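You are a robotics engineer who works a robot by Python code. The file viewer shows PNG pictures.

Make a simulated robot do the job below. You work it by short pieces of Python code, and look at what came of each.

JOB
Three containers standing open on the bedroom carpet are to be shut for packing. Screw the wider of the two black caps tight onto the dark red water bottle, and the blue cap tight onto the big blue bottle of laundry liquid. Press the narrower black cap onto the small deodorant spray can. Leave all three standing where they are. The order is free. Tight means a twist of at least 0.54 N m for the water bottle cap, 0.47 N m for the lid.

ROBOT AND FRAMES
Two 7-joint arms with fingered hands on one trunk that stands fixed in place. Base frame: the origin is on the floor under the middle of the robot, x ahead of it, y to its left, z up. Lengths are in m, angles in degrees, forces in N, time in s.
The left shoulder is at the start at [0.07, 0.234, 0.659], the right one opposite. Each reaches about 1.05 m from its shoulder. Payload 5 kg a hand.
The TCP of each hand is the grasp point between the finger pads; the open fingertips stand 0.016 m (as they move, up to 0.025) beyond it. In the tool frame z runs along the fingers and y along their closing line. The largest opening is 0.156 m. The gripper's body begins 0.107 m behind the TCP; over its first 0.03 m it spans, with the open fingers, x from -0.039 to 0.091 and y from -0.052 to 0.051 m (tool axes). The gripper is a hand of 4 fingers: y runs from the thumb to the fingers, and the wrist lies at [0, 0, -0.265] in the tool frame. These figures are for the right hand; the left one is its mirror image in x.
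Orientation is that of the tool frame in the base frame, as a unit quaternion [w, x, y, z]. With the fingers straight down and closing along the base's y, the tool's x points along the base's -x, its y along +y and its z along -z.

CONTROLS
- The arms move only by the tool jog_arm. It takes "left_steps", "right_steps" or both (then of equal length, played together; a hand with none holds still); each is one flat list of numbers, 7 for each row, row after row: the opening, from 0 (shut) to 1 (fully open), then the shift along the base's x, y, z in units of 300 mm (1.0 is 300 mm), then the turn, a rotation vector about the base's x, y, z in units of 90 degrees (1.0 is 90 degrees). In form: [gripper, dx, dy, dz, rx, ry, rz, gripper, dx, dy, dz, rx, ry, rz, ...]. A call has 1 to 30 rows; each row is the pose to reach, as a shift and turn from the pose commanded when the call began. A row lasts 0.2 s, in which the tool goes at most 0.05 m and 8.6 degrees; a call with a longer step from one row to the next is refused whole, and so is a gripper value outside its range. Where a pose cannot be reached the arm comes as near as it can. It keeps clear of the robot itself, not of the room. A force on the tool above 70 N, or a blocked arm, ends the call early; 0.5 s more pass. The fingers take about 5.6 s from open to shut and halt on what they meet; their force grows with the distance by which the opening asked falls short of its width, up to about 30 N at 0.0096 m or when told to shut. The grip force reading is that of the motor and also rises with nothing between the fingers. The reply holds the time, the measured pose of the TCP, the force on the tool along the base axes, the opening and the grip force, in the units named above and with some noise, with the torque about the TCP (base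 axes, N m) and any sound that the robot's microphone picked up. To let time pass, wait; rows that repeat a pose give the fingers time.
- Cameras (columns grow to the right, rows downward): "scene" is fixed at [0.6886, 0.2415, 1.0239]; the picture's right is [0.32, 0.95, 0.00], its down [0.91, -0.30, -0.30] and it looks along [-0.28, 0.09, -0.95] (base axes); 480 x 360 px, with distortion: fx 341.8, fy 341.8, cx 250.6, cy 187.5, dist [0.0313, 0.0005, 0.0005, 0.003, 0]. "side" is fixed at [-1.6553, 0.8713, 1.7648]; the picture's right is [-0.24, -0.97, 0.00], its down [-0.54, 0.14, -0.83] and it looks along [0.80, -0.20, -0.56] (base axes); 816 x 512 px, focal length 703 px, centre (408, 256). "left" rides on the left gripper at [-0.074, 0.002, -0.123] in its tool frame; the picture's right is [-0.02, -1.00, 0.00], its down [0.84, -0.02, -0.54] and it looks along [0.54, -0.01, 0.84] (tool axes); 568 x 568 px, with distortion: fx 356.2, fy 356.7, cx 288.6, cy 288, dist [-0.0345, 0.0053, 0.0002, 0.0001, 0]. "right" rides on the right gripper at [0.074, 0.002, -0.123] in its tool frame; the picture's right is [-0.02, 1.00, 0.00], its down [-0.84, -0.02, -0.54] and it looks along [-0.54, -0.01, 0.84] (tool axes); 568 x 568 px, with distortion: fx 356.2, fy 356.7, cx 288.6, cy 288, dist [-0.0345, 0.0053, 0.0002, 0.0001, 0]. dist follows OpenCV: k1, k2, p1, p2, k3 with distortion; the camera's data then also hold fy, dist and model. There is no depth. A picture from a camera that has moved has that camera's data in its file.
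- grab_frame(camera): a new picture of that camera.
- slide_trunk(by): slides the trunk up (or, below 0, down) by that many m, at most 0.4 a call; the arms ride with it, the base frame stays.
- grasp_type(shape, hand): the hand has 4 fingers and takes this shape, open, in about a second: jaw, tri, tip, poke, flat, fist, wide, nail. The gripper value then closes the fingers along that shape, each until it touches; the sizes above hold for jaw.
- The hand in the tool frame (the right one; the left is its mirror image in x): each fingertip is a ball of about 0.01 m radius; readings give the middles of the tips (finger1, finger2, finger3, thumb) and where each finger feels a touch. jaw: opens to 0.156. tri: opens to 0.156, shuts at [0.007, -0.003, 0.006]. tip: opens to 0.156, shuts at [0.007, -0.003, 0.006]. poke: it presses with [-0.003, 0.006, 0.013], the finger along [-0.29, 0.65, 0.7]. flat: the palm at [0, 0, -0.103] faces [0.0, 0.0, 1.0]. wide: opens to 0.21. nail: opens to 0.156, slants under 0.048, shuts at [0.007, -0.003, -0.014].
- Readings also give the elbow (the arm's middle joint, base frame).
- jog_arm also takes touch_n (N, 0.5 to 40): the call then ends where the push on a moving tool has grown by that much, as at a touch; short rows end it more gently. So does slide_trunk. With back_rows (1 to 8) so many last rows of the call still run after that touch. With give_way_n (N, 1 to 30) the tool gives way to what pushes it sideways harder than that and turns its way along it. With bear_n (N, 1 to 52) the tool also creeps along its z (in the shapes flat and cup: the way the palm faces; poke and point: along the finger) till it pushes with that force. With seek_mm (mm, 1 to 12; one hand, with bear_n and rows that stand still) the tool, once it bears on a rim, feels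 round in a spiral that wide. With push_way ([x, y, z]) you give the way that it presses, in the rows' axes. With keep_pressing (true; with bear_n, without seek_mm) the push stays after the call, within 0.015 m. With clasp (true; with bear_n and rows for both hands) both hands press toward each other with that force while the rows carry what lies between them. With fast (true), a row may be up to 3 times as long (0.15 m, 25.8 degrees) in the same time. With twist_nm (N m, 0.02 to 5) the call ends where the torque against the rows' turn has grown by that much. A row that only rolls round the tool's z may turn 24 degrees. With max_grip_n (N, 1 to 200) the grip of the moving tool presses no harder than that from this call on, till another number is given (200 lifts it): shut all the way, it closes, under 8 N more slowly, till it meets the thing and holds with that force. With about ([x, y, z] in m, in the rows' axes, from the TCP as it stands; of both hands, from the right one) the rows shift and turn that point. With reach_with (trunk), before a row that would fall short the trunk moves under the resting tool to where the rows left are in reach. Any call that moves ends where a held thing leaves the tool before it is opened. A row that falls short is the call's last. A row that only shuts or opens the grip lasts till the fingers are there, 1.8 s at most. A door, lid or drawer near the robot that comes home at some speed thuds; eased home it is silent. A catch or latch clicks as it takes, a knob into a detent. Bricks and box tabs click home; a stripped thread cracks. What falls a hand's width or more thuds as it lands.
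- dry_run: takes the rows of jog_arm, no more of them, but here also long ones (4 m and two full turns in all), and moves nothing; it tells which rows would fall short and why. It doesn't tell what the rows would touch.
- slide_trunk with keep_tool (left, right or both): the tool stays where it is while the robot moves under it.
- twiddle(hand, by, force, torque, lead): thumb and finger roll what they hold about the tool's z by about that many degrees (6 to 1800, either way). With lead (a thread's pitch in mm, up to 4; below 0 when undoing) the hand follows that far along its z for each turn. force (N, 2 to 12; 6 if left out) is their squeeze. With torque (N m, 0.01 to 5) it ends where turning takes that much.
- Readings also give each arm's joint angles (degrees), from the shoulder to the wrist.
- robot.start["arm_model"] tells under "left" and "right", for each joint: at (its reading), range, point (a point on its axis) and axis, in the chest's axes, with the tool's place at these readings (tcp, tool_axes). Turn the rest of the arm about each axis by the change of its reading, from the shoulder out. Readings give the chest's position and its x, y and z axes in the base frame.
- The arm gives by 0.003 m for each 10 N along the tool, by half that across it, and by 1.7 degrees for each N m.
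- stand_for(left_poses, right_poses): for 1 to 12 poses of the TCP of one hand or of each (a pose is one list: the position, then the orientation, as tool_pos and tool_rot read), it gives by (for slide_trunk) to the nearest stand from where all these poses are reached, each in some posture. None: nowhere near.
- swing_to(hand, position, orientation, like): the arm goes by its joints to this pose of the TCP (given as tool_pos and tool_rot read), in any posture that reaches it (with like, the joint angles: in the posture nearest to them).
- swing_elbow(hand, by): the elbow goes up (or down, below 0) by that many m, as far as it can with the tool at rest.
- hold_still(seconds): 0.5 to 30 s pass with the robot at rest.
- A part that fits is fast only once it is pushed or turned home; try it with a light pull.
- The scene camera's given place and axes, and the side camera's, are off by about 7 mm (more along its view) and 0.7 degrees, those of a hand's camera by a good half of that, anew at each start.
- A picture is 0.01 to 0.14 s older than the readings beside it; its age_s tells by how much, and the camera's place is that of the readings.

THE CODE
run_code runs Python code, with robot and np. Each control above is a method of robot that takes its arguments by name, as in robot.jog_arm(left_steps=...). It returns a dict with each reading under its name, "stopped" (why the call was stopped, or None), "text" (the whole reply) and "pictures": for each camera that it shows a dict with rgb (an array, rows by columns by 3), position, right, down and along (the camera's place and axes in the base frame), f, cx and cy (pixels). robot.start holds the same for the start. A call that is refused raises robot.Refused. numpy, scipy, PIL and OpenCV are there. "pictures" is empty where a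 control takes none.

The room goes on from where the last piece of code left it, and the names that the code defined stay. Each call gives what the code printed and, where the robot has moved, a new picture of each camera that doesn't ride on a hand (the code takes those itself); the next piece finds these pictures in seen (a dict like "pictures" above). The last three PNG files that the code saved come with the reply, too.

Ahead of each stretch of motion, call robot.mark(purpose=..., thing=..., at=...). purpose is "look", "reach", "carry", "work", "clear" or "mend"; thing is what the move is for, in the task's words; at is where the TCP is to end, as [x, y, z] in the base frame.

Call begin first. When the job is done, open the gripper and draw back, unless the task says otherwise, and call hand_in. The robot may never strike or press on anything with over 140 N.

Request:
begin()

```text
The code runs in /workdir/runs/start0.
clock: 0.0
left_tool_pos: [0.4649, 0.5895, 0.4073]
left_tool_rot: [0.0, 0.0, 1.0, 0.0]
left_ft_force: [-0.3, -0.2, 0.2]
left_wrist_torque: [0.03, 0.04, -0.02]
left_width: 0.1559
left_grasp_force: 0.0
left_shape: jaw
left_fingertips: [[-0.0229, 0.0881, 0.0059], [0.0224, 0.0882, 0.0061], [0.0218, -0.0873, 0.0053], [-0.0225, -0.089, 0.0061]]
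left_joint angles: [16.1, 115.1, -35.4, 95.5, -66.4, 71.6, -99.6]
left_elbow: [0.0584, 0.5565, 0.7931]
right_tool_pos: [0.5257, 0.0951, 0.453]
right_tool_rot: [0.0, 0.0, 1.0, 0.0]
right_ft_force: [-0.3, 0.2, 0.1]
right_wrist_torque: [-0.04, -0.01, 0.04]
right_width: 0.156
right_grasp_force: 0.0
right_shape: jaw
right_fingertips: [[0.0225, 0.087, 0.0063], [-0.0224, 0.0871, 0.0065], [-0.022, -0.0873, 0.006], [0.0224, -0.0868, 0.0062]]
right_joint angles: [74.8, 15.6, -69.1, 107.5, 80.3, -110.0, -2.6]
right_elbow: [0.4078, -0.2998, 0.5813]
trunk travel left (down, up): [-0.044, 0.896]
chest position: [0.0011, 0.0014, 0.6586]
chest axes: [[1.0, 0.0, -0.0001], [0.0, 1.0, -0.0003], [0.0001, 0.0003, 1.0]]
at 0 s; pictures: scene, side
```

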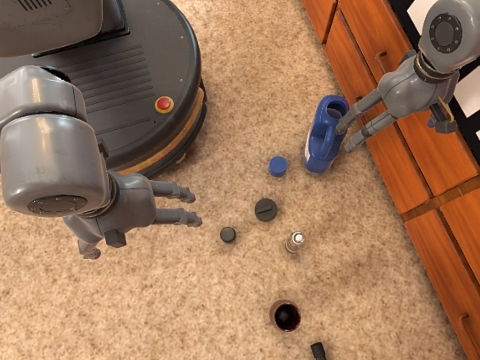

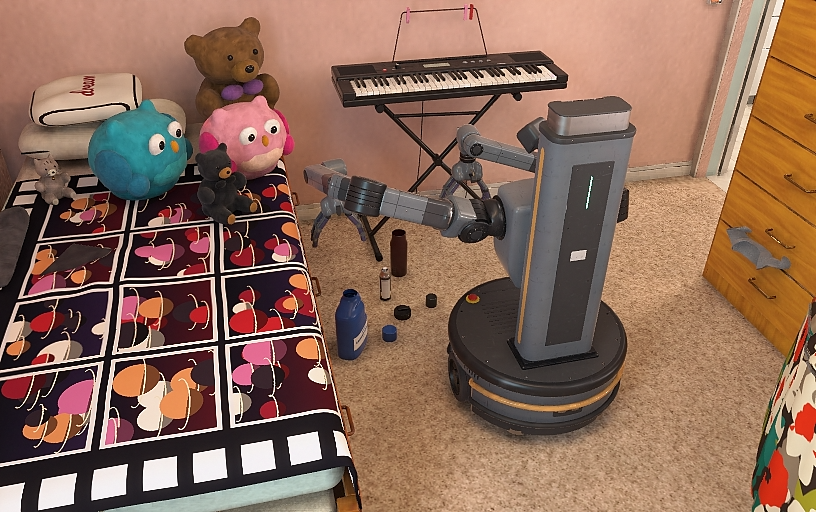

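```python
from PIL import Image
import cv2, json
st=robot.start
print(st.keys())
print(json.dumps(st['arm_model'],default=str))
P=st['pictures']
for k,v in P.items():
    print(k,{a:b for a,b in v.items() if a!='rgb'})
def crop(p,box,s,name):
    im=Image.fromarray(p['rgb']).crop(box)
    im=im.resize((int(im.width*s),int(im.height*s)),Image.BICUBIC); im.save(name)
crop(P['scene'],(200,80,380,360),4,'a.png')
crop(P['side'],(310,210,470,370),6,'b.png')
L=robot.grab_frame(camera='left');R=robot.grab_frame(camera='right')
print(L['text'])
l=L['pictures']['left'];r=R['pictures']['right']
print({a:b for a,b in l.items() if a!='rgb'})
Image.fromarray(np.hstack([l['rgb'],r['rgb']])).save('c.png')
```

```text
dict_keys(['stopped', 'text', 'clock', 'left_tool_pos', 'left_tool_rot', 'left_ft_force', 'left_wrist_torque', 'left_width', 'left_grasp_force', 'left_shape', 'left_fingertips', 'left_joint angles', 'left_elbow', 'right_tool_pos', 'right_tool_rot', 'right_ft_force', 'right_wrist_torque', 'right_width', 'right_grasp_force', 'right_shape', 'right_fingertips', 'right_joint angles', 'right_elbow', 'trunk travel left (down, up)', 'chest position', 'chest axes', 'pictures', 'arm_model'])
{"left": {"at": [16.13, 115.14, -35.43, 95.55, -66.45, 71.58, -99.56], "range": [[-66.0, 170.0], [-23.0, 147.0], [-147.0, 147.0], [2.0, 144.0], [-164.0, 164.0], [-115.0, 115.0], [-172.0, 172.0]], "point": [[0.0699, 0.1568, 0.0001], [0.0699, 0.2334, 0.0002], [0.0575, 0.3288, 0.0432], [0.0589, 0.5596, 0.1345], [0.1845, 0.6113, 0.1043], [0.4647, 0.5897, 0.0135], [0.4647, 0.5897, -0.0415]], "axis": [[0.0, -1.0, -0.0003], [0.9606, -0.0001, 0.278], [0.1181, -0.9052, -0.4083], [-0.3518, 0.3464, -0.8696], [-0.9357, -0.1577, 0.3157], [-0.166, 0.9861, 0.0004], [-0.0001, -0.0004, 1.0]], "slides": [false, false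, false, false, false, false, false], "tcp": [0.4647, 0.5898, -0.2511], "tool_axes": [[-1.0, 0.0, -0.0001], [0.0, 1.0, 0.0004], [0.0001, 0.0004, -1.0]]}, "right": {"at": [74.77, 15.62, -69.08, 107.48, 80.33, -109.98, -2.61], "range": [[-66.0, 170.0], [-23.0, 147.0], [-147.0, 147.0], [2.0, 144.0], [-164.0, 164.0], [-115.0, 115.0], [-172.0, 172.0]], "point": [[0.0699, -0.1572, 0.0], [0.0699, -0.2338, 0.0], [0.1679, -0.2621, -0.0266], [0.4075, -0.2988, -0.0797], [0.4456, -0.1714, -0.0386], [0.5254, 0.0953, 0.0596], [0.5254, 0.0953, 0.0046]], "axis": [[0.0, -1.0, -0.0003], [-0.2626, 0.0002, -0.9649], [0.9293, -0.2692, -0.2529], [0.1525, -0.3441, 0.9265], [0.0419, 0.9388, 0.3418], [0.999, -0.0446, 0.0003], [0.0003, 0.0002, -1.0]], "slides": [false, false, false, false, false, false, false], "tcp": [0.5254, 0.0954, -0.205], "tool_axes": [[-1.0, -0.0009, -0.0003], [-0.0009, 1.0, 0.0002], [0.0003, 0.0002, -1.0]]}}
scene {'position': array([0.6886, 0.2415, 1.0239]), 'right': array([0.315 , 0.9491, 0.    ]), 'down': array([ 0.9053, -0.3005, -0.3003]), 'along': array([-0.285 ,  0.0946, -0.9538]), 'f': 341.8, 'cx': 250.6, 'cy': 187.5, 'fy': 341.8, 'dist': array([0.0313, 0.0005, 0.0005, 0.003 , 0.    ]), 'model': 'radial', 'age_s': 0.098}
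right {'position': array([0.4529, 0.0981, 0.5772]), 'right': array([ 2.290e-02,  9.997e-01, -9.000e-04]), 'down': array([ 0.8383, -0.0188,  0.5447]), 'along': array([ 0.5446, -0.0131, -0.8386]), 'f': 356.2, 'cx': 288.6, 'cy': 288.0, 'fy': 356.7, 'dist': array([-0.0345,  0.0053,  0.0002,  0.0001,  0.    ]), 'model': 'radial', 'age_s': 0.035}
left {'position': array([0.5395, 0.591 , 0.5295]), 'right': array([ 0.0235, -0.9997, -0.001 ]), 'down': array([-0.8386, -0.0203,  0.5443]), 'along': array([-0.5442, -0.0119, -0.8389]), 'f': 356.2, 'cx': 288.6, 'cy': 288.0, 'fy': 356.7, 'dist': array([-0.0345,  0.0053,  0.0002,  0.0001,  0.    ]), 'model': 'radial', 'age_s': 0.034}
side {'position': array([-1.6553,  0.8713,  1.7648]), 'right': array([-0.2428, -0.9701,  0.    ]), 'down': array([-0.5431,  0.1359, -0.8286]), 'along': array([ 0.8038, -0.2012, -0.5598]), 'f': 703.4, 'cx': 408.0, 'cy': 256.0, 'age_s': 0.081}
taken
{'position': array([0.5395, 0.591 , 0.5295]), 'right': array([ 0.0235, -0.9997, -0.001 ]), 'down': array([-0.8386, -0.0203,  0.5443]), 'along': array([-0.5442, -0.0119, -0.8389]), 'f': 356.2, 'cx': 288.6, 'cy': 288.0, 'fy': 356.7, 'dist': array([-0.0345,  0.0053,  0.0002,  0.0001,  0.    ]), 'model': 'radial', 'age_s': 0.034}
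at 0 s; pictures: a.png, b.png, c.png
```

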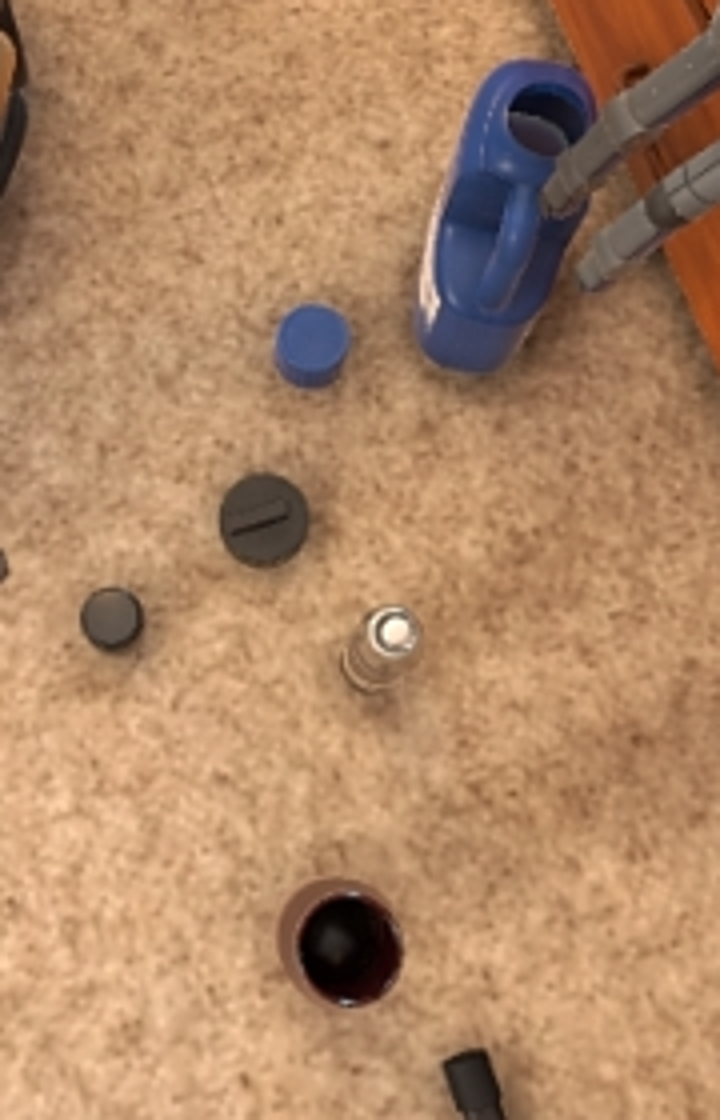

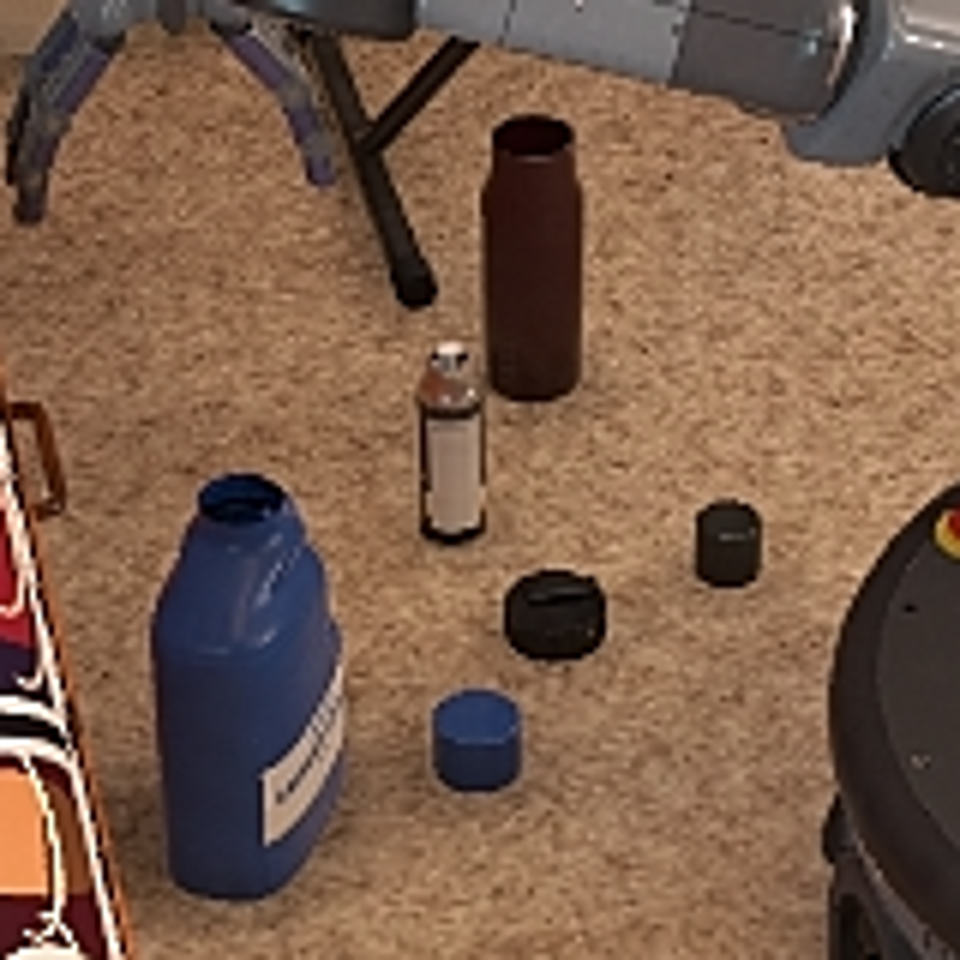

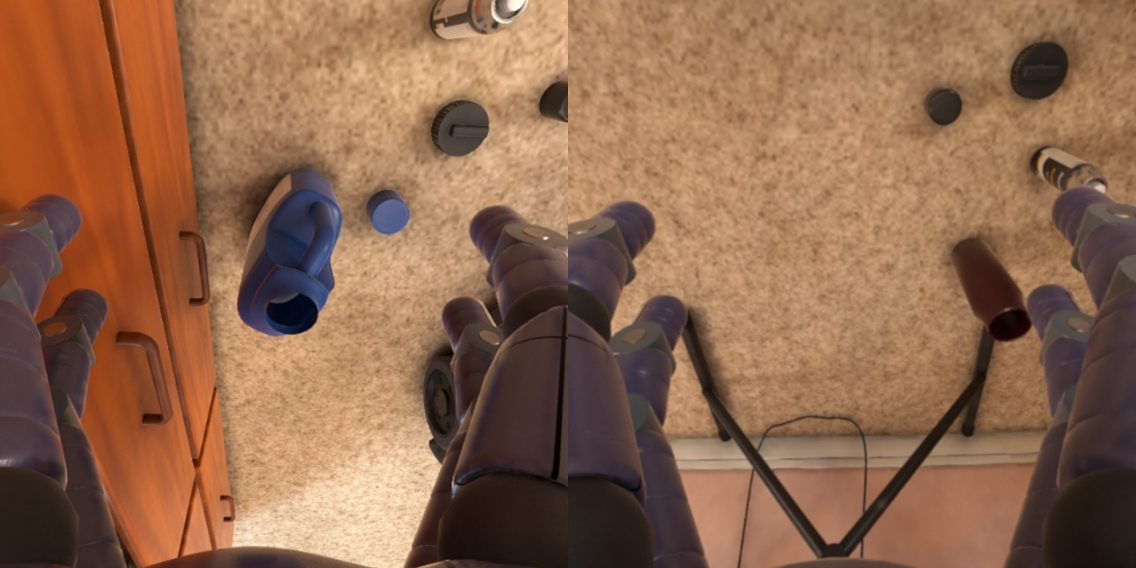

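```python
from scipy.spatial.transform import Rotation as Rot
from scipy.optimize import least_squares
np.set_printoptions(precision=4,suppress=True,linewidth=150)
C0={'scene':P['scene'],'side':P['side'],'left':l,'right':r}
def Kd(c):
    K=np.array([[c['f'],0,c['cx']],[0,c.get('fy',c['f']),c['cy']],[0,0,1.]])
    return K,np.array(c.get('dist',np.zeros(5)),float)
def Rc(c): return np.array([c['right'],c['down'],c['along']],float)
def ray(c,uv):
    K,d=Kd(c)
    p=cv2.undistortPoints(np.array([[uv]],float),K,d)[0,0]
    v=Rc(c).T@np.array([p[0],p[1],1.]); return v/np.linalg.norm(v)
def proj(c,X):
    X=np.atleast_2d(np.array(X,float)); K,d=Kd(c)
    Y=(X-c['position'])@Rc(c).T
    return cv2.projectPoints(Y,np.zeros(3),np.zeros(3),K,d)[0][:,0]
def onz(c,uv,z):
    v=ray(c,uv); return c['position']+v*(z-c['position'][2])/v[2]
def tri(obs):
    A=np.zeros((3,3));b=np.zeros(3)
    for c,uv in obs:
        v=ray(c,uv);M=np.eye(3)-np.outer(v,v);A+=M;b+=M@c['position']
    X=np.linalg.solve(A,b)
    return X,[np.round(proj(c,X)[0]-uv,1) for c,uv in obs]
crop(l,(220,0,568,350),3,'a.png')
crop(r,(340,20,568,360),4,'b.png')
```

```text
at 0 s; pictures: a.png, b.png
```

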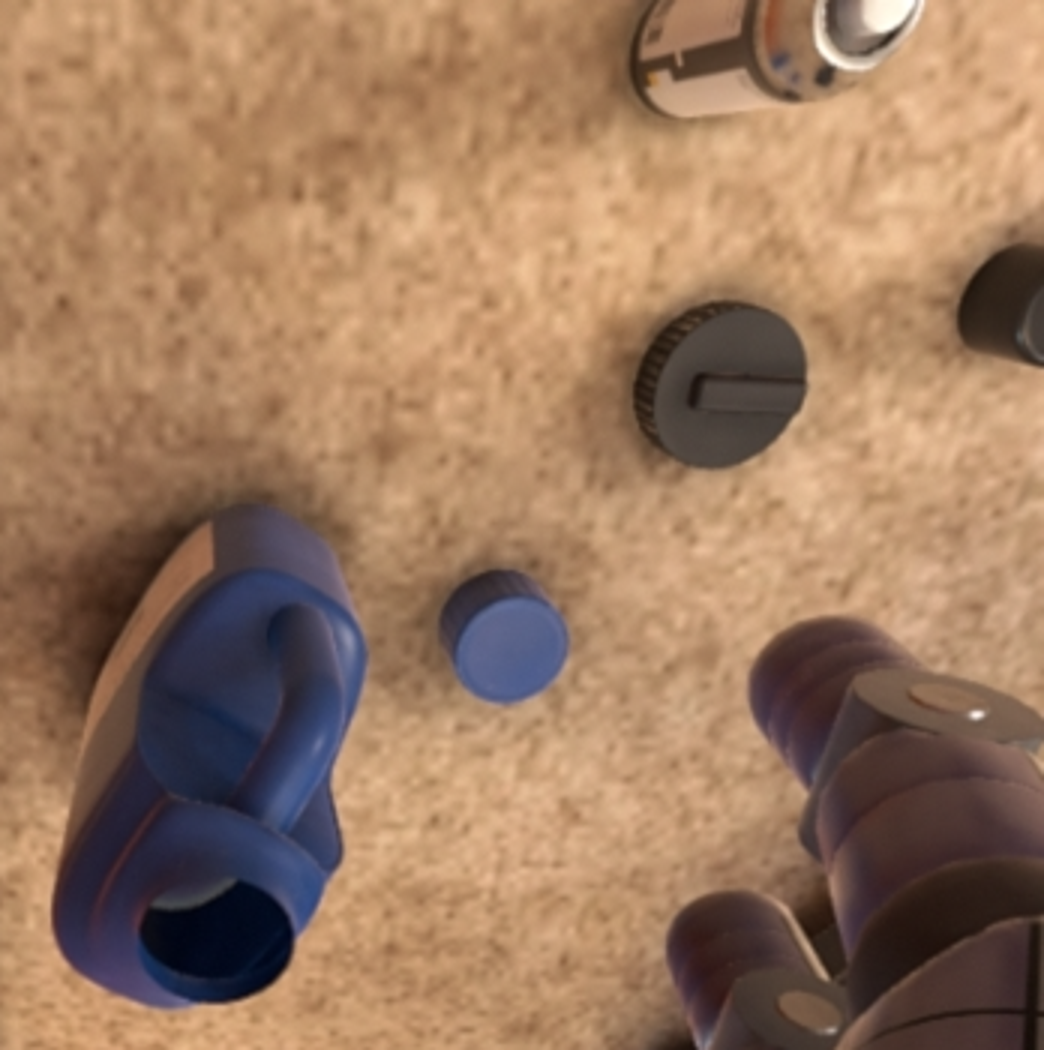

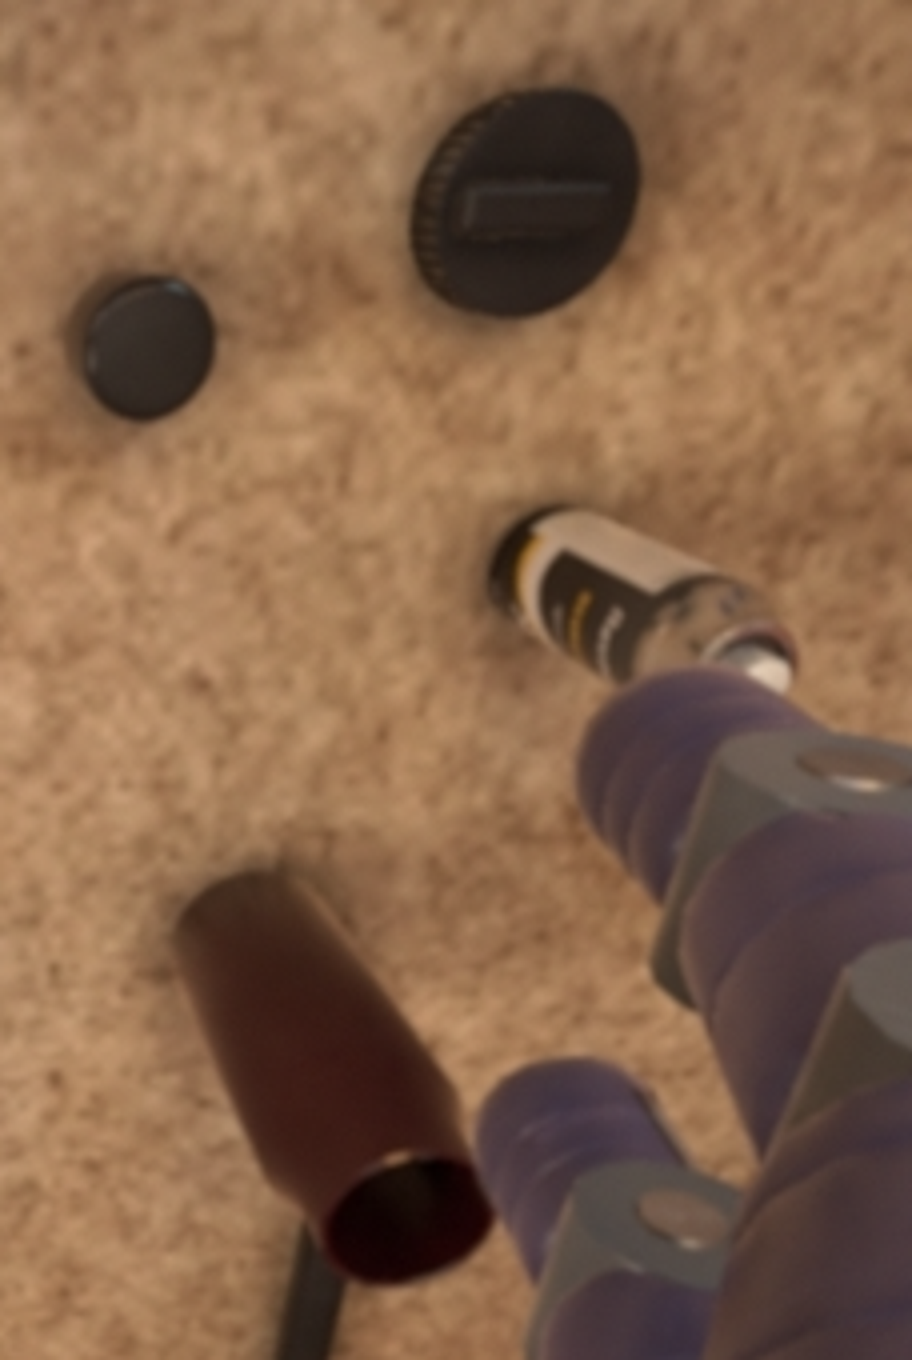

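```python
def un(box,s): return lambda X,Y: np.array([box[0]+X/s-0.5,box[1]+Y/s-0.5])
sc=un((200,80),4); sd=un((310,210),6); le=un((220,0),3); ri=un((340,20),4)
S,D=C0['scene'],C0['side']
pts={
'bluecap':[('scene',sc(313,341)),('side',sd(477,715)),('left',le(511,648))],
'bluemouth':[('scene',sc(548,118)),('side',sd(242,499)),('left',le(216,940))],
'widecap_bar':[('scene',sc(259,515)),('side',sd(560,590)),('left',le(752,392)),('right',ri(537,208))],
'smallcap':[('scene',sc(111,617)),('side',sd(729,520)),('right',ri(151,350))],
'redmouth':[('scene',sc(350,949)),('side',sd(533,136)),('right',ri(410,1219))],
'cantop':[('scene',sc(395,629)),('side',sd(450,349)),('right',ri(765,675))],
}
for k,o in pts.items():
    print(k,*tri([(C0[a],b) for a,b in o]))
print('redbase',onz(D,sd(534,372),0),onz(r,ri(245,930),0))
print('canbase',onz(D,sd(453,522),0),onz(r,ri(550,570),0),onz(l,le(695,55),0),onz(S,sc(372,665),0))
print('bed edge', [onz(l,uv,0) for uv in [(175,0),(195,200),(228,500)]],[onz(S,uv,0) for uv in [(303,10),(400,215),(462,355)]])
print('stand foot',onz(D,sd(415,295),0.01),onz(S,sc(470,1060),0.01))
print('blue body', [onz(S,sc(*uv),0) for uv in [(470,373),(420,335),(520,350)]],[onz(D,sd(*uv),0) for uv in [(225,898),(170,870),(290,875),(345,770)]],onz(l,le(255,505),0))
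```

```text
bluecap [0.3532 0.4416 0.0457] [array([ 0.4, -0.1]), array([0.3, 0. ]), array([ 0.1, -0.1])]
bluemouth [0.333  0.5859 0.258 ] [array([-0.4,  0.9]), array([ 0.2, -0.1]), array([-2.3,  1.9])]
widecap_bar [0.4701 0.3537 0.0348] [array([-1. ,  1.3]), array([1.7, 1. ]), array([ 0.3, -1.1]), array([8.8, 0.1])]
smallcap [0.5103 0.227  0.0419] [array([-0.9,  1.5]), array([1.6, 0.5]), array([ 7.5, -0.2])]
redmouth [0.7594 0.3034 0.2048] [array([0.1, 1.4]), array([1.2, 0.8]), array([4.5, 1.1])]
cantop [0.5936 0.3999 0.1516] [array([-0.4,  1.1]), array([1.2, 1.2]), array([6.4, 2.4])]
redbase [0.7722 0.3062 0.    ] [0.7543 0.2948 0.    ]
canbase [ 0.6119  0.4017 -0.    ] [0.5961 0.3937 0.    ] [0.5892 0.3964 0.    ] [0.5942 0.404  0.    ]
bed edge [array([0.5979, 0.7273, 0.    ]), array([0.3532, 0.7308, 0.    ]), array([-0.5511,  0.7445,  0.    ])] [array([-0.2124,  0.7444,  0.    ]), array([0.6084, 0.7456, 0.    ]), array([1.0043, 0.7294, 0.    ])]
stand foot [0.8754 0.3718 0.01  ] [0.8628 0.3716 0.01  ]
blue body [array([0.4024, 0.5586, 0.    ]), array([0.3597, 0.5327, 0.    ]), array([0.3968, 0.6035, 0.    ])] [array([0.2749, 0.6197, 0.    ]), array([ 0.3083,  0.6483, -0.    ]), array([0.2858, 0.5771, 0.    ]), array([ 0.3746,  0.5248, -0.    ])] [0.4052 0.5652 0.    ]
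at 0 s; pictures: none, as the robot has not moved
```

```python
AM=st['arm_model']
def q2R(q): return Rot.from_quat([q[1],q[2],q[3],q[0]]).as_matrix()
def R2q(R):
    q=Rot.from_matrix(R).as_quat(); return [float(q[3]),float(q[0]),float(q[1]),float(q[2])]
def rotm(a,th):
    a=a/np.linalg.norm(a);K=np.array([[0,-a[2],a[1]],[a[2],0,-a[0]],[-a[1],a[0],0]])
    return np.eye(3)+np.sin(th)*K+(1-np.cos(th))*K@K
def fk(h,q,cz=0.6586):
    m=AM[h];R=np.eye(3);t=np.array([0.0,0.0,cz]);pts=[]
    for i in range(7):
        p=np.array(m['point'][i]);a=np.array(m['axis'][i])
        pts.append(R@p+t)
        Ri=rotm(a,np.radians(q[i]-m['at'][i]))
        t=t+R@(p-Ri@p);R=R@Ri
    return R@np.array(m['tcp'])+t,R@np.array(m['tool_axes']).T,np.array(pts)
def ik(h,p,R,q0,cz=0.6586,mar=2,wq=1e-5):
    rg=np.array(AM[h]['range']);q0=np.clip(q0,rg[:,0]+mar+.01,rg[:,1]-mar-.01)
    def f(q):
        P_,R_,_=fk(h,q,cz)
        return np.r_[P_-p,0.2*Rot.from_matrix(R_@R.T).as_rotvec(),wq*(q-q0)]
    s=least_squares(f,q0,bounds=(rg[:,0]+mar,rg[:,1]-mar))
    return s.x,np.linalg.norm(s.fun[:6])
Rdown=q2R([0,0,1,0])
def Rz(d): return Rot.from_euler('z',d,degrees=True).as_matrix()
def down(yaw): return Rz(yaw)@Rdown
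def side(az,pitch,up=1):
    z=np.array([np.cos(np.radians(az))*np.cos(np.radians(pitch)),np.sin(np.radians(az))*np.cos(np.radians(pitch)),-np.sin(np.radians(pitch))])
    x=np.array([0,0,1.])*up;x=x-z*(x@z);x/=np.linalg.norm(x)
    return np.array([x,np.cross(z,x),z]).T
qR=np.array(st['right_joint angles']);qL=np.array(st['left_joint angles'])
for cz in (0.6586,0.617):
  print('cz',cz)
  for az in (40,50,60):
    for pit in (10,20,30,40):
        q,e=ik('right',np.array([0.759,0.303,0.12]),side(az,pit),np.array([50,-15,-60,40,0,0,0.]),cz)
        print('red',az,pit,q.round(0),round(e,4))
  for az in (80,90,100):
    for pit in (10,20,30):
        q,e=ik('right',np.array([0.385,0.565,0.19]),side(az,pit),np.array([50,-15,-60,40,0,0,0.]),cz)
        print('blue',az,pit,q.round(0),round(e,4),fk('right',q,cz)[2][[3,5]].round(2).tolist())
```

```text
cz 0.6586
red 40 10 [ 41. -21. -78.  22.  73.  22.  63.] 0.0001
red 40 20 [ 31. -21. -41.  35.  37.  -0.  61.] 0.0128
red 40 30 [ 34. -21. -50.  31. -19. -10. 126.] 0.0001
red 40 40 [ 39. -21. -57.  33.   5. -24. 112.] 0.0
red 50 10 [  50.  -21. -119.   19.   89.   28.   89.] 0.0045
red 50 20 [ 33. -21. -31.  37.  65. -14.  22.] 0.0
red 50 30 [ 34. -21. -40.  37.  31. -18.  64.] 0.0
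red 50 40 [ 40. -21. -49.  34.  26. -27.  80.] 0.0
red 60 10 [  53.  -20. -140.   19.   89.   33.  107.] 0.0156
red 60 20 [ 46. -21. -29.  20.  95. -26.  -7.] 0.0018
red 60 30 [ 42. -21. -35.  31.  59. -27.  32.] 0.0
red 60 40 [ 47. -21. -51.  28.  54. -29.  54.] 0.0
blue 80 10 [ 21. -21. -79.  58.  62.  -4.  44.] 0.0 [[0.19, -0.08, 0.37], [0.34, 0.31, 0.24]]
blue 80 20 [ 25. -21. -86.  57.  14. -10. 100.] 0.0001 [[0.2, -0.08, 0.37], [0.34, 0.32, 0.28]]
blue 80 30 [ 38. -21. -99.  59.  16. -20. 121.] 0.0026 [[0.26, -0.08, 0.41], [0.34, 0.34, 0.32]]
blue 90 10 [ 35. -21. -81.  53. 118. -15.   1.] 0.0022 [[0.25, -0.08, 0.4], [0.38, 0.3, 0.24]]
blue 90 20 [ 32. -21. -84.  58.  64. -17.  53.] 0.0 [[0.24, -0.08, 0.39], [0.38, 0.32, 0.28]]
blue 90 30 [ 43. -21. -97.  61.  49. -19.  87.] 0.0042 [[0.28, -0.08, 0.42], [0.38, 0.33, 0.32]]
blue 100 10 [ 38. -21. -81.  51. 120. -25.   0.] 0.0167 [[0.27, -0.08, 0.41], [0.41, 0.3, 0.25]]
blue 100 20 [ 43. -21. -88.  56.  98. -22.  29.] 0.0108 [[0.28, -0.08, 0.43], [0.42, 0.31, 0.28]]
blue 100 30 [ 46. -21. -93.  60.  76. -24.  56.] 0.0142 [[0.3, -0.08, 0.44], [0.41, 0.32, 0.32]]
cz 0.617
red 40 10 [ 26. -20. -40.  44.  45.   4.  48.] 0.0
red 40 20 [ 26. -21. -37.  37. -45.  -1. 136.] 0.0027
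red 40 30 [ 28. -21. -42.  45.  -8. -20. 105.] 0.0
red 40 40 [ 34. -21. -47.  44.   2. -33. 104.] 0.0
red 50 10 [ 28. -21. -20.  45.  84. -20.  -5.] 0.0
red 50 20 [ 27. -21. -30.  49.  42. -18.  42.] 0.0
red 50 30 [ 30. -21. -35.  48.  22. -26.  67.] 0.0
red 50 40 [ 36. -21. -42.  45.  18. -35.  79.] 0.0
red 60 10 [ 38. -21. -14.  31.  89. -33. -15.] 0.0
red 60 20 [ 33. -20. -24.  43.  61. -30.  19.] 0.0
red 60 30 [ 35. -21. -30.  45.  42. -34.  42.] 0.0
red 60 40 [ 40. -21. -37.  41.  34. -39.  58.] 0.0
blue 80 10 [ 15. -21. -73.  65.  43. -11.  54.] 0.0 [[0.16, -0.08, 0.31], [0.34, 0.31, 0.24]]
blue 80 20 [ 19. -21. -78.  65.  20. -20.  85.] 0.0 [[0.18, -0.08, 0.32], [0.34, 0.32, 0.28]]
blue 80 30 [ 32. -21. -88.  66.  19. -29. 104.] 0.0 [[0.24, -0.08, 0.35], [0.35, 0.34, 0.32]]
blue 90 10 [ 23. -21. -69.  62.  77. -22.  25.] 0.0 [[0.2, -0.08, 0.33], [0.38, 0.3, 0.24]]
blue 90 20 [ 26. -21. -75.  65.  52. -26.  56.] 0.0 [[0.21, -0.08, 0.34], [0.38, 0.32, 0.28]]
blue 90 30 [ 37. -21. -86.  65.  45. -29.  80.] 0.0 [[0.26, -0.08, 0.37], [0.38, 0.34, 0.32]]
blue 100 10 [ 42. -21. -81.  53. 120. -25.   4.] 0.0039 [[0.28, -0.08, 0.38], [0.43, 0.31, 0.24]]
blue 100 20 [ 44. -21. -86.  59.  93. -24.  35.] 0.0001 [[0.29, -0.08, 0.39], [0.43, 0.32, 0.28]]
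blue 100 30 [ 50. -21. -93.  63.  76. -26.  61.] 0.0057 [[0.31, -0.08, 0.41], [0.42, 0.33, 0.32]]
at 0 s; pictures: none, as the robot has not moved
```

```python
print('estop',tri([(S,(164,103)),(D,(473,297))]))
for z in (0.2,0.25): print(z,[onz(S,uv,z).round(3) for uv in [(200,70),(195,110),(170,148),(130,175),(185,15)]])
print('handle low',tri([(S,sc(495,295)),(l,le(298,622))]))
print('handle top',tri([(S,sc(522,195)),(l,le(262,815))]))
print('bed handle',tri([(S,(385,55)),(l,(205,303))]),tri([(S,(385,55)),(l,(165,420))]))
cur=dict(st)
def pose(h): return np.array(cur[h+'_tool_pos']),q2R(cur[h+'_tool_rot'])
def row(h,g,p,R,base=None):
    p0,R0=base or pose(h)
    return [g,*((np.array(p)-p0)/0.3),*(np.degrees(Rot.from_matrix(R@R0.T).as_rotvec())/90)]
for p,R in [([0.759,0.303,0.12],side(45,25)),([0.759,0.303,0.12],side(45,35)),([0.385,0.565,0.19],side(85,20)),([0.385,0.565,0.19],side(90,30)),([0.385,0.565,0.19],side(95,20))]:
    print(robot.dry_run(right_steps=[float(x) for x in row('right',1,p,R)])['text'])
    print(robot.stand_for(right_poses=[list(p)+R2q(R)])['text'])
crop(S,(280,0,480,260),4,'a.png');crop(D,(250,130,520,460),3,'b.png')
```

```text
estop (array([0.1852, 0.1786, 0.2718]), [array([-0.7, -0. ]), array([-0.5,  0.1])])
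0.2 [array([0.067, 0.297, 0.2  ]), array([0.185, 0.249, 0.2  ]), array([0.273, 0.157, 0.2  ]), array([0.314, 0.041, 0.2  ]), array([-0.131,  0.307,  0.2  ])]
0.25 [array([0.105, 0.293, 0.25 ]), array([0.216, 0.249, 0.25 ]), array([0.298, 0.162, 0.25 ]), array([0.336, 0.053, 0.25 ]), array([-0.081,  0.303,  0.25 ])]
handle low (array([0.3945, 0.5535, 0.1377]), [array([0.2, 0.7]), array([-0.2,  1.8])])
handle top (array([0.359 , 0.5685, 0.2184]), [array([ 0. , -0.2]), array([ 0.1, -0.5])])
bed handle (array([0.3579, 0.6548, 0.3727]), [array([-2.4, 28.3]), array([-21.1,  86.4])]) (array([0.2833, 0.6955, 0.3486]), [array([-3.6,  3.2]), array([-10.6,   7.2])])
every row is in reach
right fingertips at the last pose, as now bent (base frame): [[0.831, 0.252, 0.138], [0.818, 0.239, 0.098], [0.695, 0.362, 0.098], [0.708, 0.375, 0.138]]
by: None
every row is in reach
right fingertips at the last pose, as now bent (base frame): [[0.833, 0.254, 0.135], [0.815, 0.236, 0.099], [0.692, 0.359, 0.099], [0.71, 0.377, 0.135]]
by: None
right hand would fall short: row 1 (row 1: the arm would meet the robot's body; short by 0.029 m and 6.0 degrees; no clear posture reaches the last pose from here; with reach_with the robot looks for a place from which the rows are in reach)
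right fingertips at the last pose, as now bent (base frame): [[0.473, 0.571, 0.209], [0.471, 0.556, 0.168], [0.298, 0.571, 0.168], [0.299, 0.586, 0.209]]
by: None
right hand would fall short: row 1 (row 1: the arm would meet the robot's body; short by 0.032 m and 6.0 degrees; no clear posture reaches the last pose from here; with reach_with the robot looks for a place from which the rows are in reach)
right fingertips at the last pose, as now bent (base frame): [[0.472, 0.582, 0.207], [0.472, 0.56, 0.169], [0.298, 0.56, 0.168], [0.298, 0.582, 0.206]]
by: None
right hand would fall short: row 1 (row 1: the arm would meet the robot's body; short by 0.032 m and 6.0 degrees; no clear posture reaches the last pose from here; with reach_with the robot looks for a place from which the rows are in reach)
right fingertips at the last pose, as now bent (base frame): [[0.47, 0.586, 0.209], [0.472, 0.571, 0.168], [0.298, 0.556, 0.168], [0.297, 0.571, 0.209]]
by: None
at 0 s; pictures: scene, side, a.png, b.png
```

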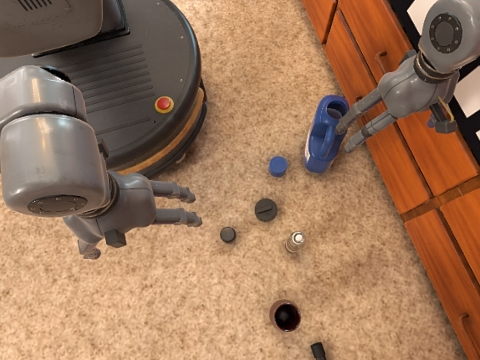

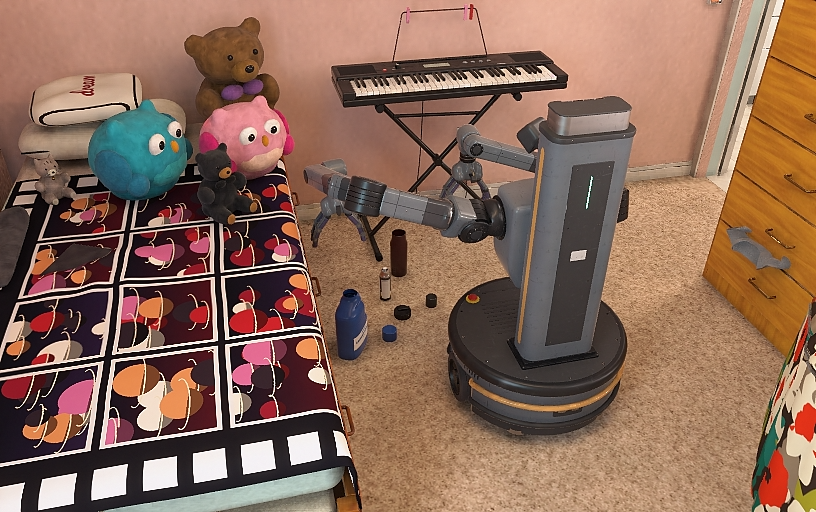

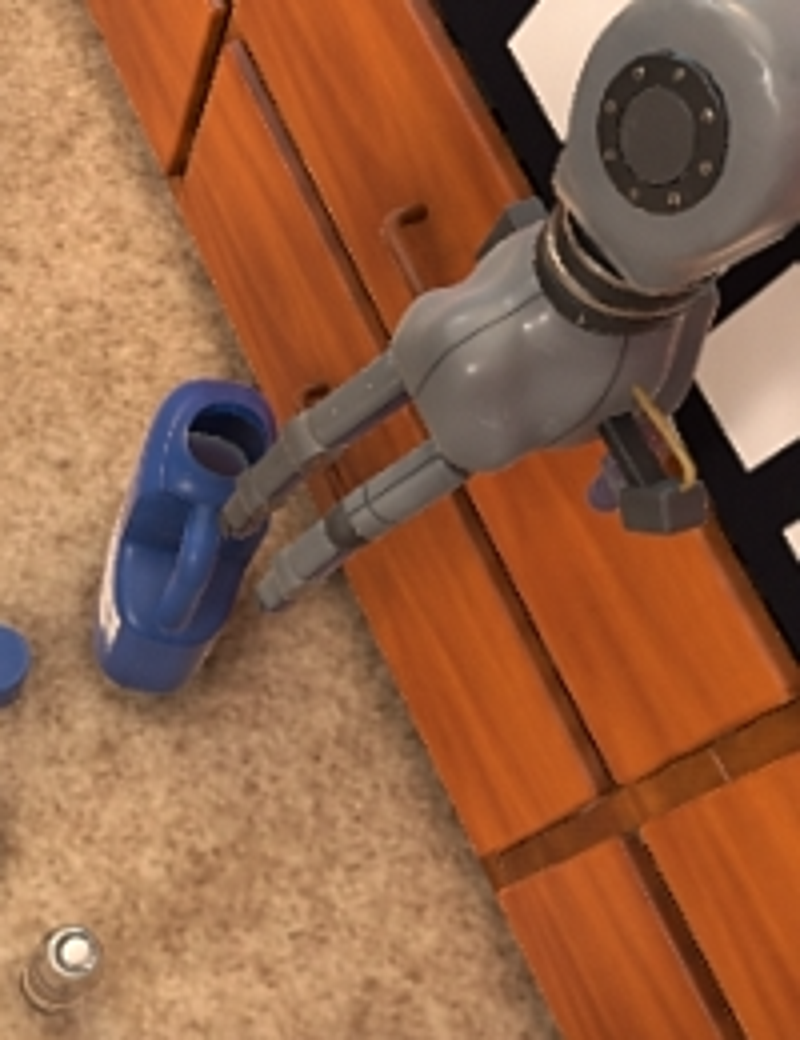

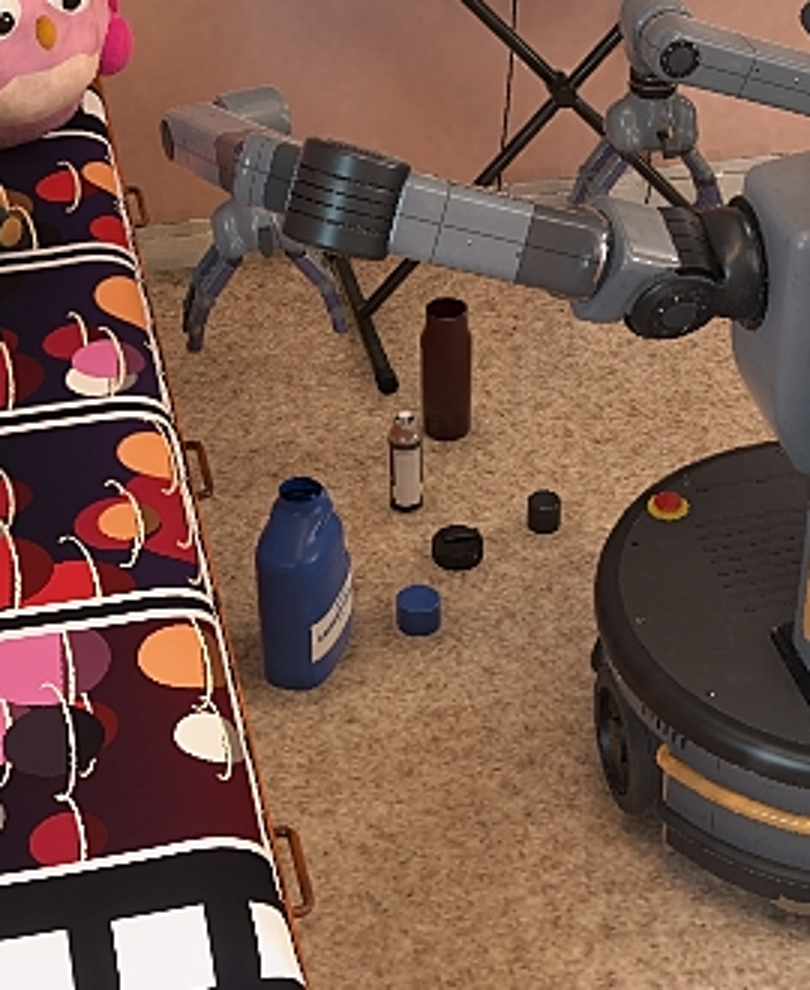

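```python
def dry(h,p,R):
    t=robot.dry_run(**{h+'_steps':[float(x) for x in row(h,1,p,R)]})['text'].split('\n')[0]
    return t.replace('right hand would fall short: row 1 (row 1:','')[:110]
for p in ([0.376,0.533,0.18],[0.365,0.51,0.11]):
  for az in (75,85,95):
    for pit in (15,25,35,45):
        print(p,az,pit,dry('right',p,side(az,pit,-1)))
for az in (40,48):
  for pit in (12,20):
    for z in (0.10,0.125):
        print('red',az,pit,z,dry('right',[0.759,0.303,z],side(az,pit,-1)))
for n,p in dict(bc=[0.353,0.442,0.03],bb=[0.333,0.586,0.28],wc=[0.47,0.354,0.025],rb=[0.759,0.303,0.215],rb2=[0.759,0.303,0.27],sc=[0.51,0.227,0.03],can=[0.594,0.4,0.15]).items():
    q,e=ik('left',np.array(p),down(0),qL,0.6586); print(n,q.round(0),round(e,4),fk('left',q)[2][3].round(2),dry('left',p,down(0)))
```

```text
[0.376, 0.533, 0.18] 75 15  the arm would meet the robot's body; short by 0.011 m and 2.0 degrees; no clear posture reaches the last pose
[0.376, 0.533, 0.18] 75 25  the arm would meet the robot's body; short by 0.008 m and 2.0 degrees; no clear posture reaches the last pose
[0.376, 0.533, 0.18] 75 35  the arm would meet the robot's body; short by 0.011 m and 2.0 degrees; no clear posture reaches the last pose
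[0.376, 0.533, 0.18] 75 45  the arm would meet the robot's body; short by 0.032 m and 5.0 degrees; no clear posture reaches the last pose
[0.376, 0.533, 0.18] 85 15  the arm would meet the robot's body; short by 0.041 m and 8.0 degrees; another posture of the arm reaches the
[0.376, 0.533, 0.18] 85 25 every row is in reach
[0.376, 0.533, 0.18] 85 35 every row is in reach
[0.376, 0.533, 0.18] 85 45  the arm would meet the robot's body; short by 0.023 m and 4.0 degrees; no clear posture reaches the last pose
[0.376, 0.533, 0.18] 95 15  the arm would meet the robot's body; short by 0.008 m and 2.0 degrees; no clear posture reaches the last pose
[0.376, 0.533, 0.18] 95 25 every row is in reach
[0.376, 0.533, 0.18] 95 35 every row is in reach
[0.376, 0.533, 0.18] 95 45  the arm would meet the robot's body; short by 0.022 m and 4.0 degrees; no clear posture reaches the last pose
[0.365, 0.51, 0.11] 75 15  the arm would meet the robot's body; short by 0.022 m and 4.0 degrees; no clear posture reaches the last pose
[0.365, 0.51, 0.11] 75 25  the arm would meet the robot's body; short by 0.023 m and 4.0 degrees; no clear posture reaches the last pose
[0.365, 0.51, 0.11] 75 35  the arm would meet the robot's body; short by 0.034 m and 5.0 degrees; no clear posture reaches the last pose
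[0.365, 0.51, 0.11] 75 45  the arm would meet the robot's body; short by 0.032 m and 5.0 degrees; no clear posture reaches the last pose
[0.365, 0.51, 0.11] 85 15  the arm would meet the robot's body; short by 0.022 m and 4.0 degrees; no clear posture reaches the last pose
[0.365, 0.51, 0.11] 85 25  the arm would meet the robot's body; short by 0.024 m and 4.0 degrees; no clear posture reaches the last pose
[0.365, 0.51, 0.11] 85 35  the arm would meet the robot's body; short by 0.007 m and 1.0 degrees; no clear posture reaches the last pose
[0.365, 0.51, 0.11] 85 45  the arm would meet the robot's body; short by 0.022 m and 4.0 degrees; no clear posture reaches the last pose
[0.365, 0.51, 0.11] 95 15  the arm would meet the robot's body; short by 0.08 m and 16.0 degrees; no clear posture reaches the last pose
[0.365, 0.51, 0.11] 95 25  the arm would meet the robot's body; short by 0.008 m and 2.0 degrees; no clear posture reaches the last pose
[0.365, 0.51, 0.11] 95 35  the arm would meet the robot's body; short by 0.008 m and 2.0 degrees; no clear posture reaches the last pose
[0.365, 0.51, 0.11] 95 45  the arm would meet the robot's body; short by 0.022 m and 4.0 degrees; no clear posture reaches the last pose
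red 40 12 0.1  the arm is stretched; short by 0.017 m and 3.0 degrees; no clear posture reaches the last pose from here; wit
red 40 12 0.125  the arm would meet the robot's body; short by 0.005 m and 1.0 degrees; another posture of the arm reaches the
red 40 20 0.1  the arm is stretched; short by 0.007 m and 1.0 degrees; another posture of the arm reaches the last pose; wit
red 40 20 0.125 every row is in reach
red 48 12 0.1  the arm is stretched; short by 0.019 m and 4.0 degrees; no clear posture reaches the last pose from here; wit
red 48 12 0.125  the arm is stretched; short by 0.006 m and 1.0 degrees; another posture of the arm reaches the last pose; wit
red 48 20 0.1  the arm is stretched; short by 0.01 m and 2.0 degrees; no clear posture reaches the last pose from here; with
red 48 20 0.125 every row is in reach
bc [   2.   84.  -50.  100. -109.   45.  -69.] 0.0 [0.09 0.58 0.6 ] every row is in reach
bb [  22.  124.  -65.  111.  -66.   47. -105.] 0.0 [0.02 0.54 0.83] every row is in reach
wc [  19.   64.  -52.   91. -118.   63.  -66.] 0.0 [0.15 0.54 0.5 ] every row is in reach
rb [-64. 145.  19.  76. -41.  37. -83.] 0.0616 [0.35 0.43 0.76] every row is in reach
rb2 [-64. 145.  25.  71. -45.  48. -82.] 0.0393 [0.35 0.42 0.76] every row is in reach
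sc [  29.   49.  -57.   88. -127.   71.  -56.] 0.0 [0.21 0.48 0.45] every row is in reach
can [  38.   61.  -51.   80. -111.   77.  -77.] 0.0 [0.2  0.53 0.52] every row is in reach
at 0 s; pictures: scene, side
```

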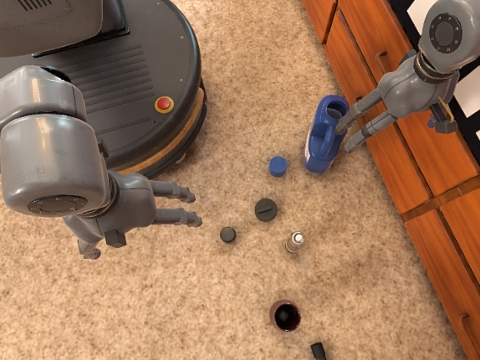

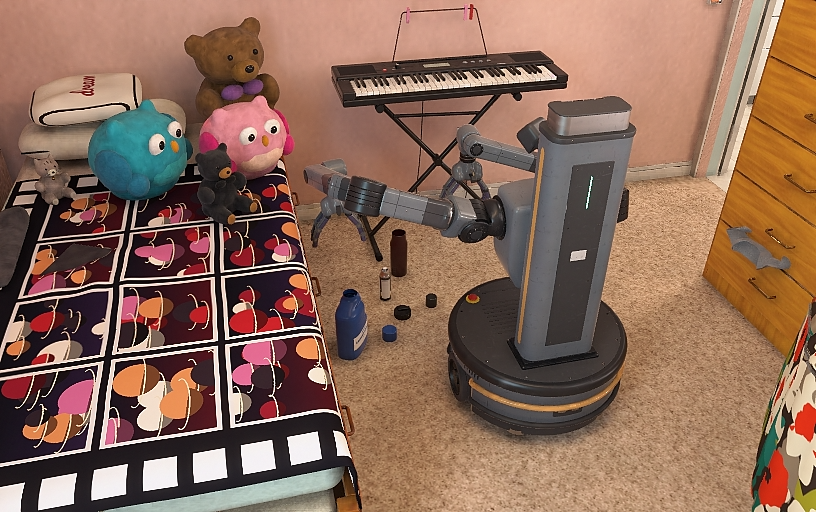

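```python
import math
LOG=[]
def upd(res,show=('left',)):
    for k,v in res.items():
        if k not in('pictures',): cur[k]=v
    LOG.append({k:v for k,v in res.items() if k!='pictures'})
    other='right' if show==('left',) else 'left' if show==('right',) else '#'
    print('\n'.join(x for x in res['text'].split('\n') if not x.startswith(other+'_') and not x.startswith('chest axes')))
    return res
def yaw_of(R): 
    M=R@Rdown.T; return np.degrees(np.arctan2(M[1,0],M[0,0]))
cmd={'left':[np.array([0.4647,0.5897,0.4074]),down(0)],'right':[np.array([0.5255,0.0953,0.4533]),down(0)]}
def bez(cp,n=400):
    cp=np.array(cp,float);k=len(cp)-1;t=np.linspace(0,1,n)[:,None]
    X=sum(math.comb(k,i)*t**i*(1-t)**(k-i)*cp[i] for i in range(k+1))
    s=np.r_[0,np.cumsum(np.linalg.norm(np.diff(X,axis=0),axis=1))]
    return lambda u: np.array([np.interp(u*s[-1],s,X[:,j]) for j in range(3)])
def ease(n,a=2,b=2):
    w=np.array([min(1,(i+1)/(a+1),(n-i)/(b+1)) for i in range(n)]);return np.cumsum(w)/w.sum()
def rows(h,traj):
    out=[];prev=np.zeros(3);p0,R0=cmd[h];pp,RR=p0,R0;ms=ma=0
    for g,p,R in traj:
        v=Rot.from_matrix(R@R0.T).as_rotvec();a=np.linalg.norm(v)
        if a>1e-9:
            v=min([v/a*(a+2*np.pi*k) for k in(-2,-1,0,1)],key=lambda w:np.linalg.norm(w-prev))
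        prev=v
        ms=max(ms,np.linalg.norm(p-pp));ma=max(ma,np.degrees(Rot.from_matrix(R@RR.T).magnitude()));pp,RR=p,R
        out+=[float(g),*map(float,(p-p0)/0.3),*map(float,np.degrees(v)/90)]
    print(h,'rows',len(traj),'max step %.3f m %.1f deg'%(ms,ma))
    return out
def go(left=None,right=None,dry=False,**kw):
    a={}
    if left: a['left_steps']=rows('left',left)
    if right: a['right_steps']=rows('right',right)
    if dry:
        print(robot.dry_run(**a)['text']);return
    res=robot.jog_arm(**a,**kw)
    upd(res,tuple(h for h,t in(('left',left),('right',right)) if t))
    for h,t in(('left',left),('right',right)):
        if t:
            cmd[h]=[np.array(t[-1][1]),t[-1][2]] if not(res['stopped'] or 'bear_n' in kw or 'about' in kw) else list(pose(h))
    return res
def hand_pts(h,g):
    s=1 if h=='right' else -1;yt=0.01+0.078*g;pts=[]
    for x in(-.022,.022):
        for sy in(-1,1):
            for y,z in[(yt,.012),(yt+.004,-.025),(max(yt,.045),-.055),(.04,-.1)]: pts.append([x,sy*y,z,.014])
    pts+=[[s*.074,0,-.125,.024],[0,0,-.14,.055],[0,0,-.2,.045],[0,0,-.265,.06]]
    return np.array(pts)
ax=np.array([.885,-.466,0]);nx=np.array([.466,.885,0])
OB={}
OB['blue']=np.array([np.array([.345,.58,z])+ax*a*np.sign(np.cos(t))*abs(np.cos(t))**.6+nx*b*np.sign(np.sin(t))*abs(np.sin(t))**.6 for z,a,b in[(.02,.075,.043),(.05,.075,.043),(.08,.075,.043),(.11,.075,.043),(.14,.075,.043),(.17,.07,.043),(.2,.06,.04),(.23,.045,.03),(.258,.04,.027)] for t in np.linspace(0,6.28,30)])
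def cyl(c,r,h): return np.array([[c[0]+r*np.cos(t),c[1]+r*np.sin(t),z] for z in np.linspace(0,h,12) for t in np.linspace(0,6.28,20)])
OB['can']=cyl((.594,.4),.024,.152);OB['red']=cyl((.759,.303),.037,.205)
OB['bed']=np.array([[x,.70 if z<.37 else .725,z] for x in np.arange(.1,.9,.01) for z in np.arange(0,.6,.01)])
def clear(h,traj):
    from scipy.spatial import cKDTree
    for k,o in OB.items():
        T=cKDTree(o);d=[]
        for g,p,R in traj:
            H=hand_pts(h,g);d.append((T.query(H[:,:3]@R.T+p)[0]-H[:,3]).min())
        print(k,'clear %.3f at row %d'%(min(d),np.argmin(d)),end='; ')
    print()
B=bez([cmd['left'][0],(.40,.43,.40),(.352,.43,.33),(.353,.441,.105)])
n=29;u=ease(n,2,4);w=ease(n,1,2)
T1=[(max(.58,1-.42*(i+1)/14),B(u[i]),down(225*w[i])) for i in range(n)]
clear('left',T1);clear('left',[(.58,np.array([.353,.442,.036]),down(225))]);go(left=T1,dry=True)
```

```text
blue clear 0.010 at row 23; can clear 0.146 at row 28; red clear 0.312 at row 10; bed clear 0.031 at row 0; 
blue clear 0.025 at row 0; can clear 0.146 at row 0; red clear 0.316 at row 0; bed clear 0.187 at row 0; 
left rows 29 max step 0.016 m 8.2 deg
every row is in reach
left fingertips at the last pose, as now bent (base frame): [[0.4, 0.363, 0.099], [0.431, 0.395, 0.099], [0.306, 0.519, 0.099], [0.275, 0.488, 0.099]]
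at 0 s; pictures: scene, side
```

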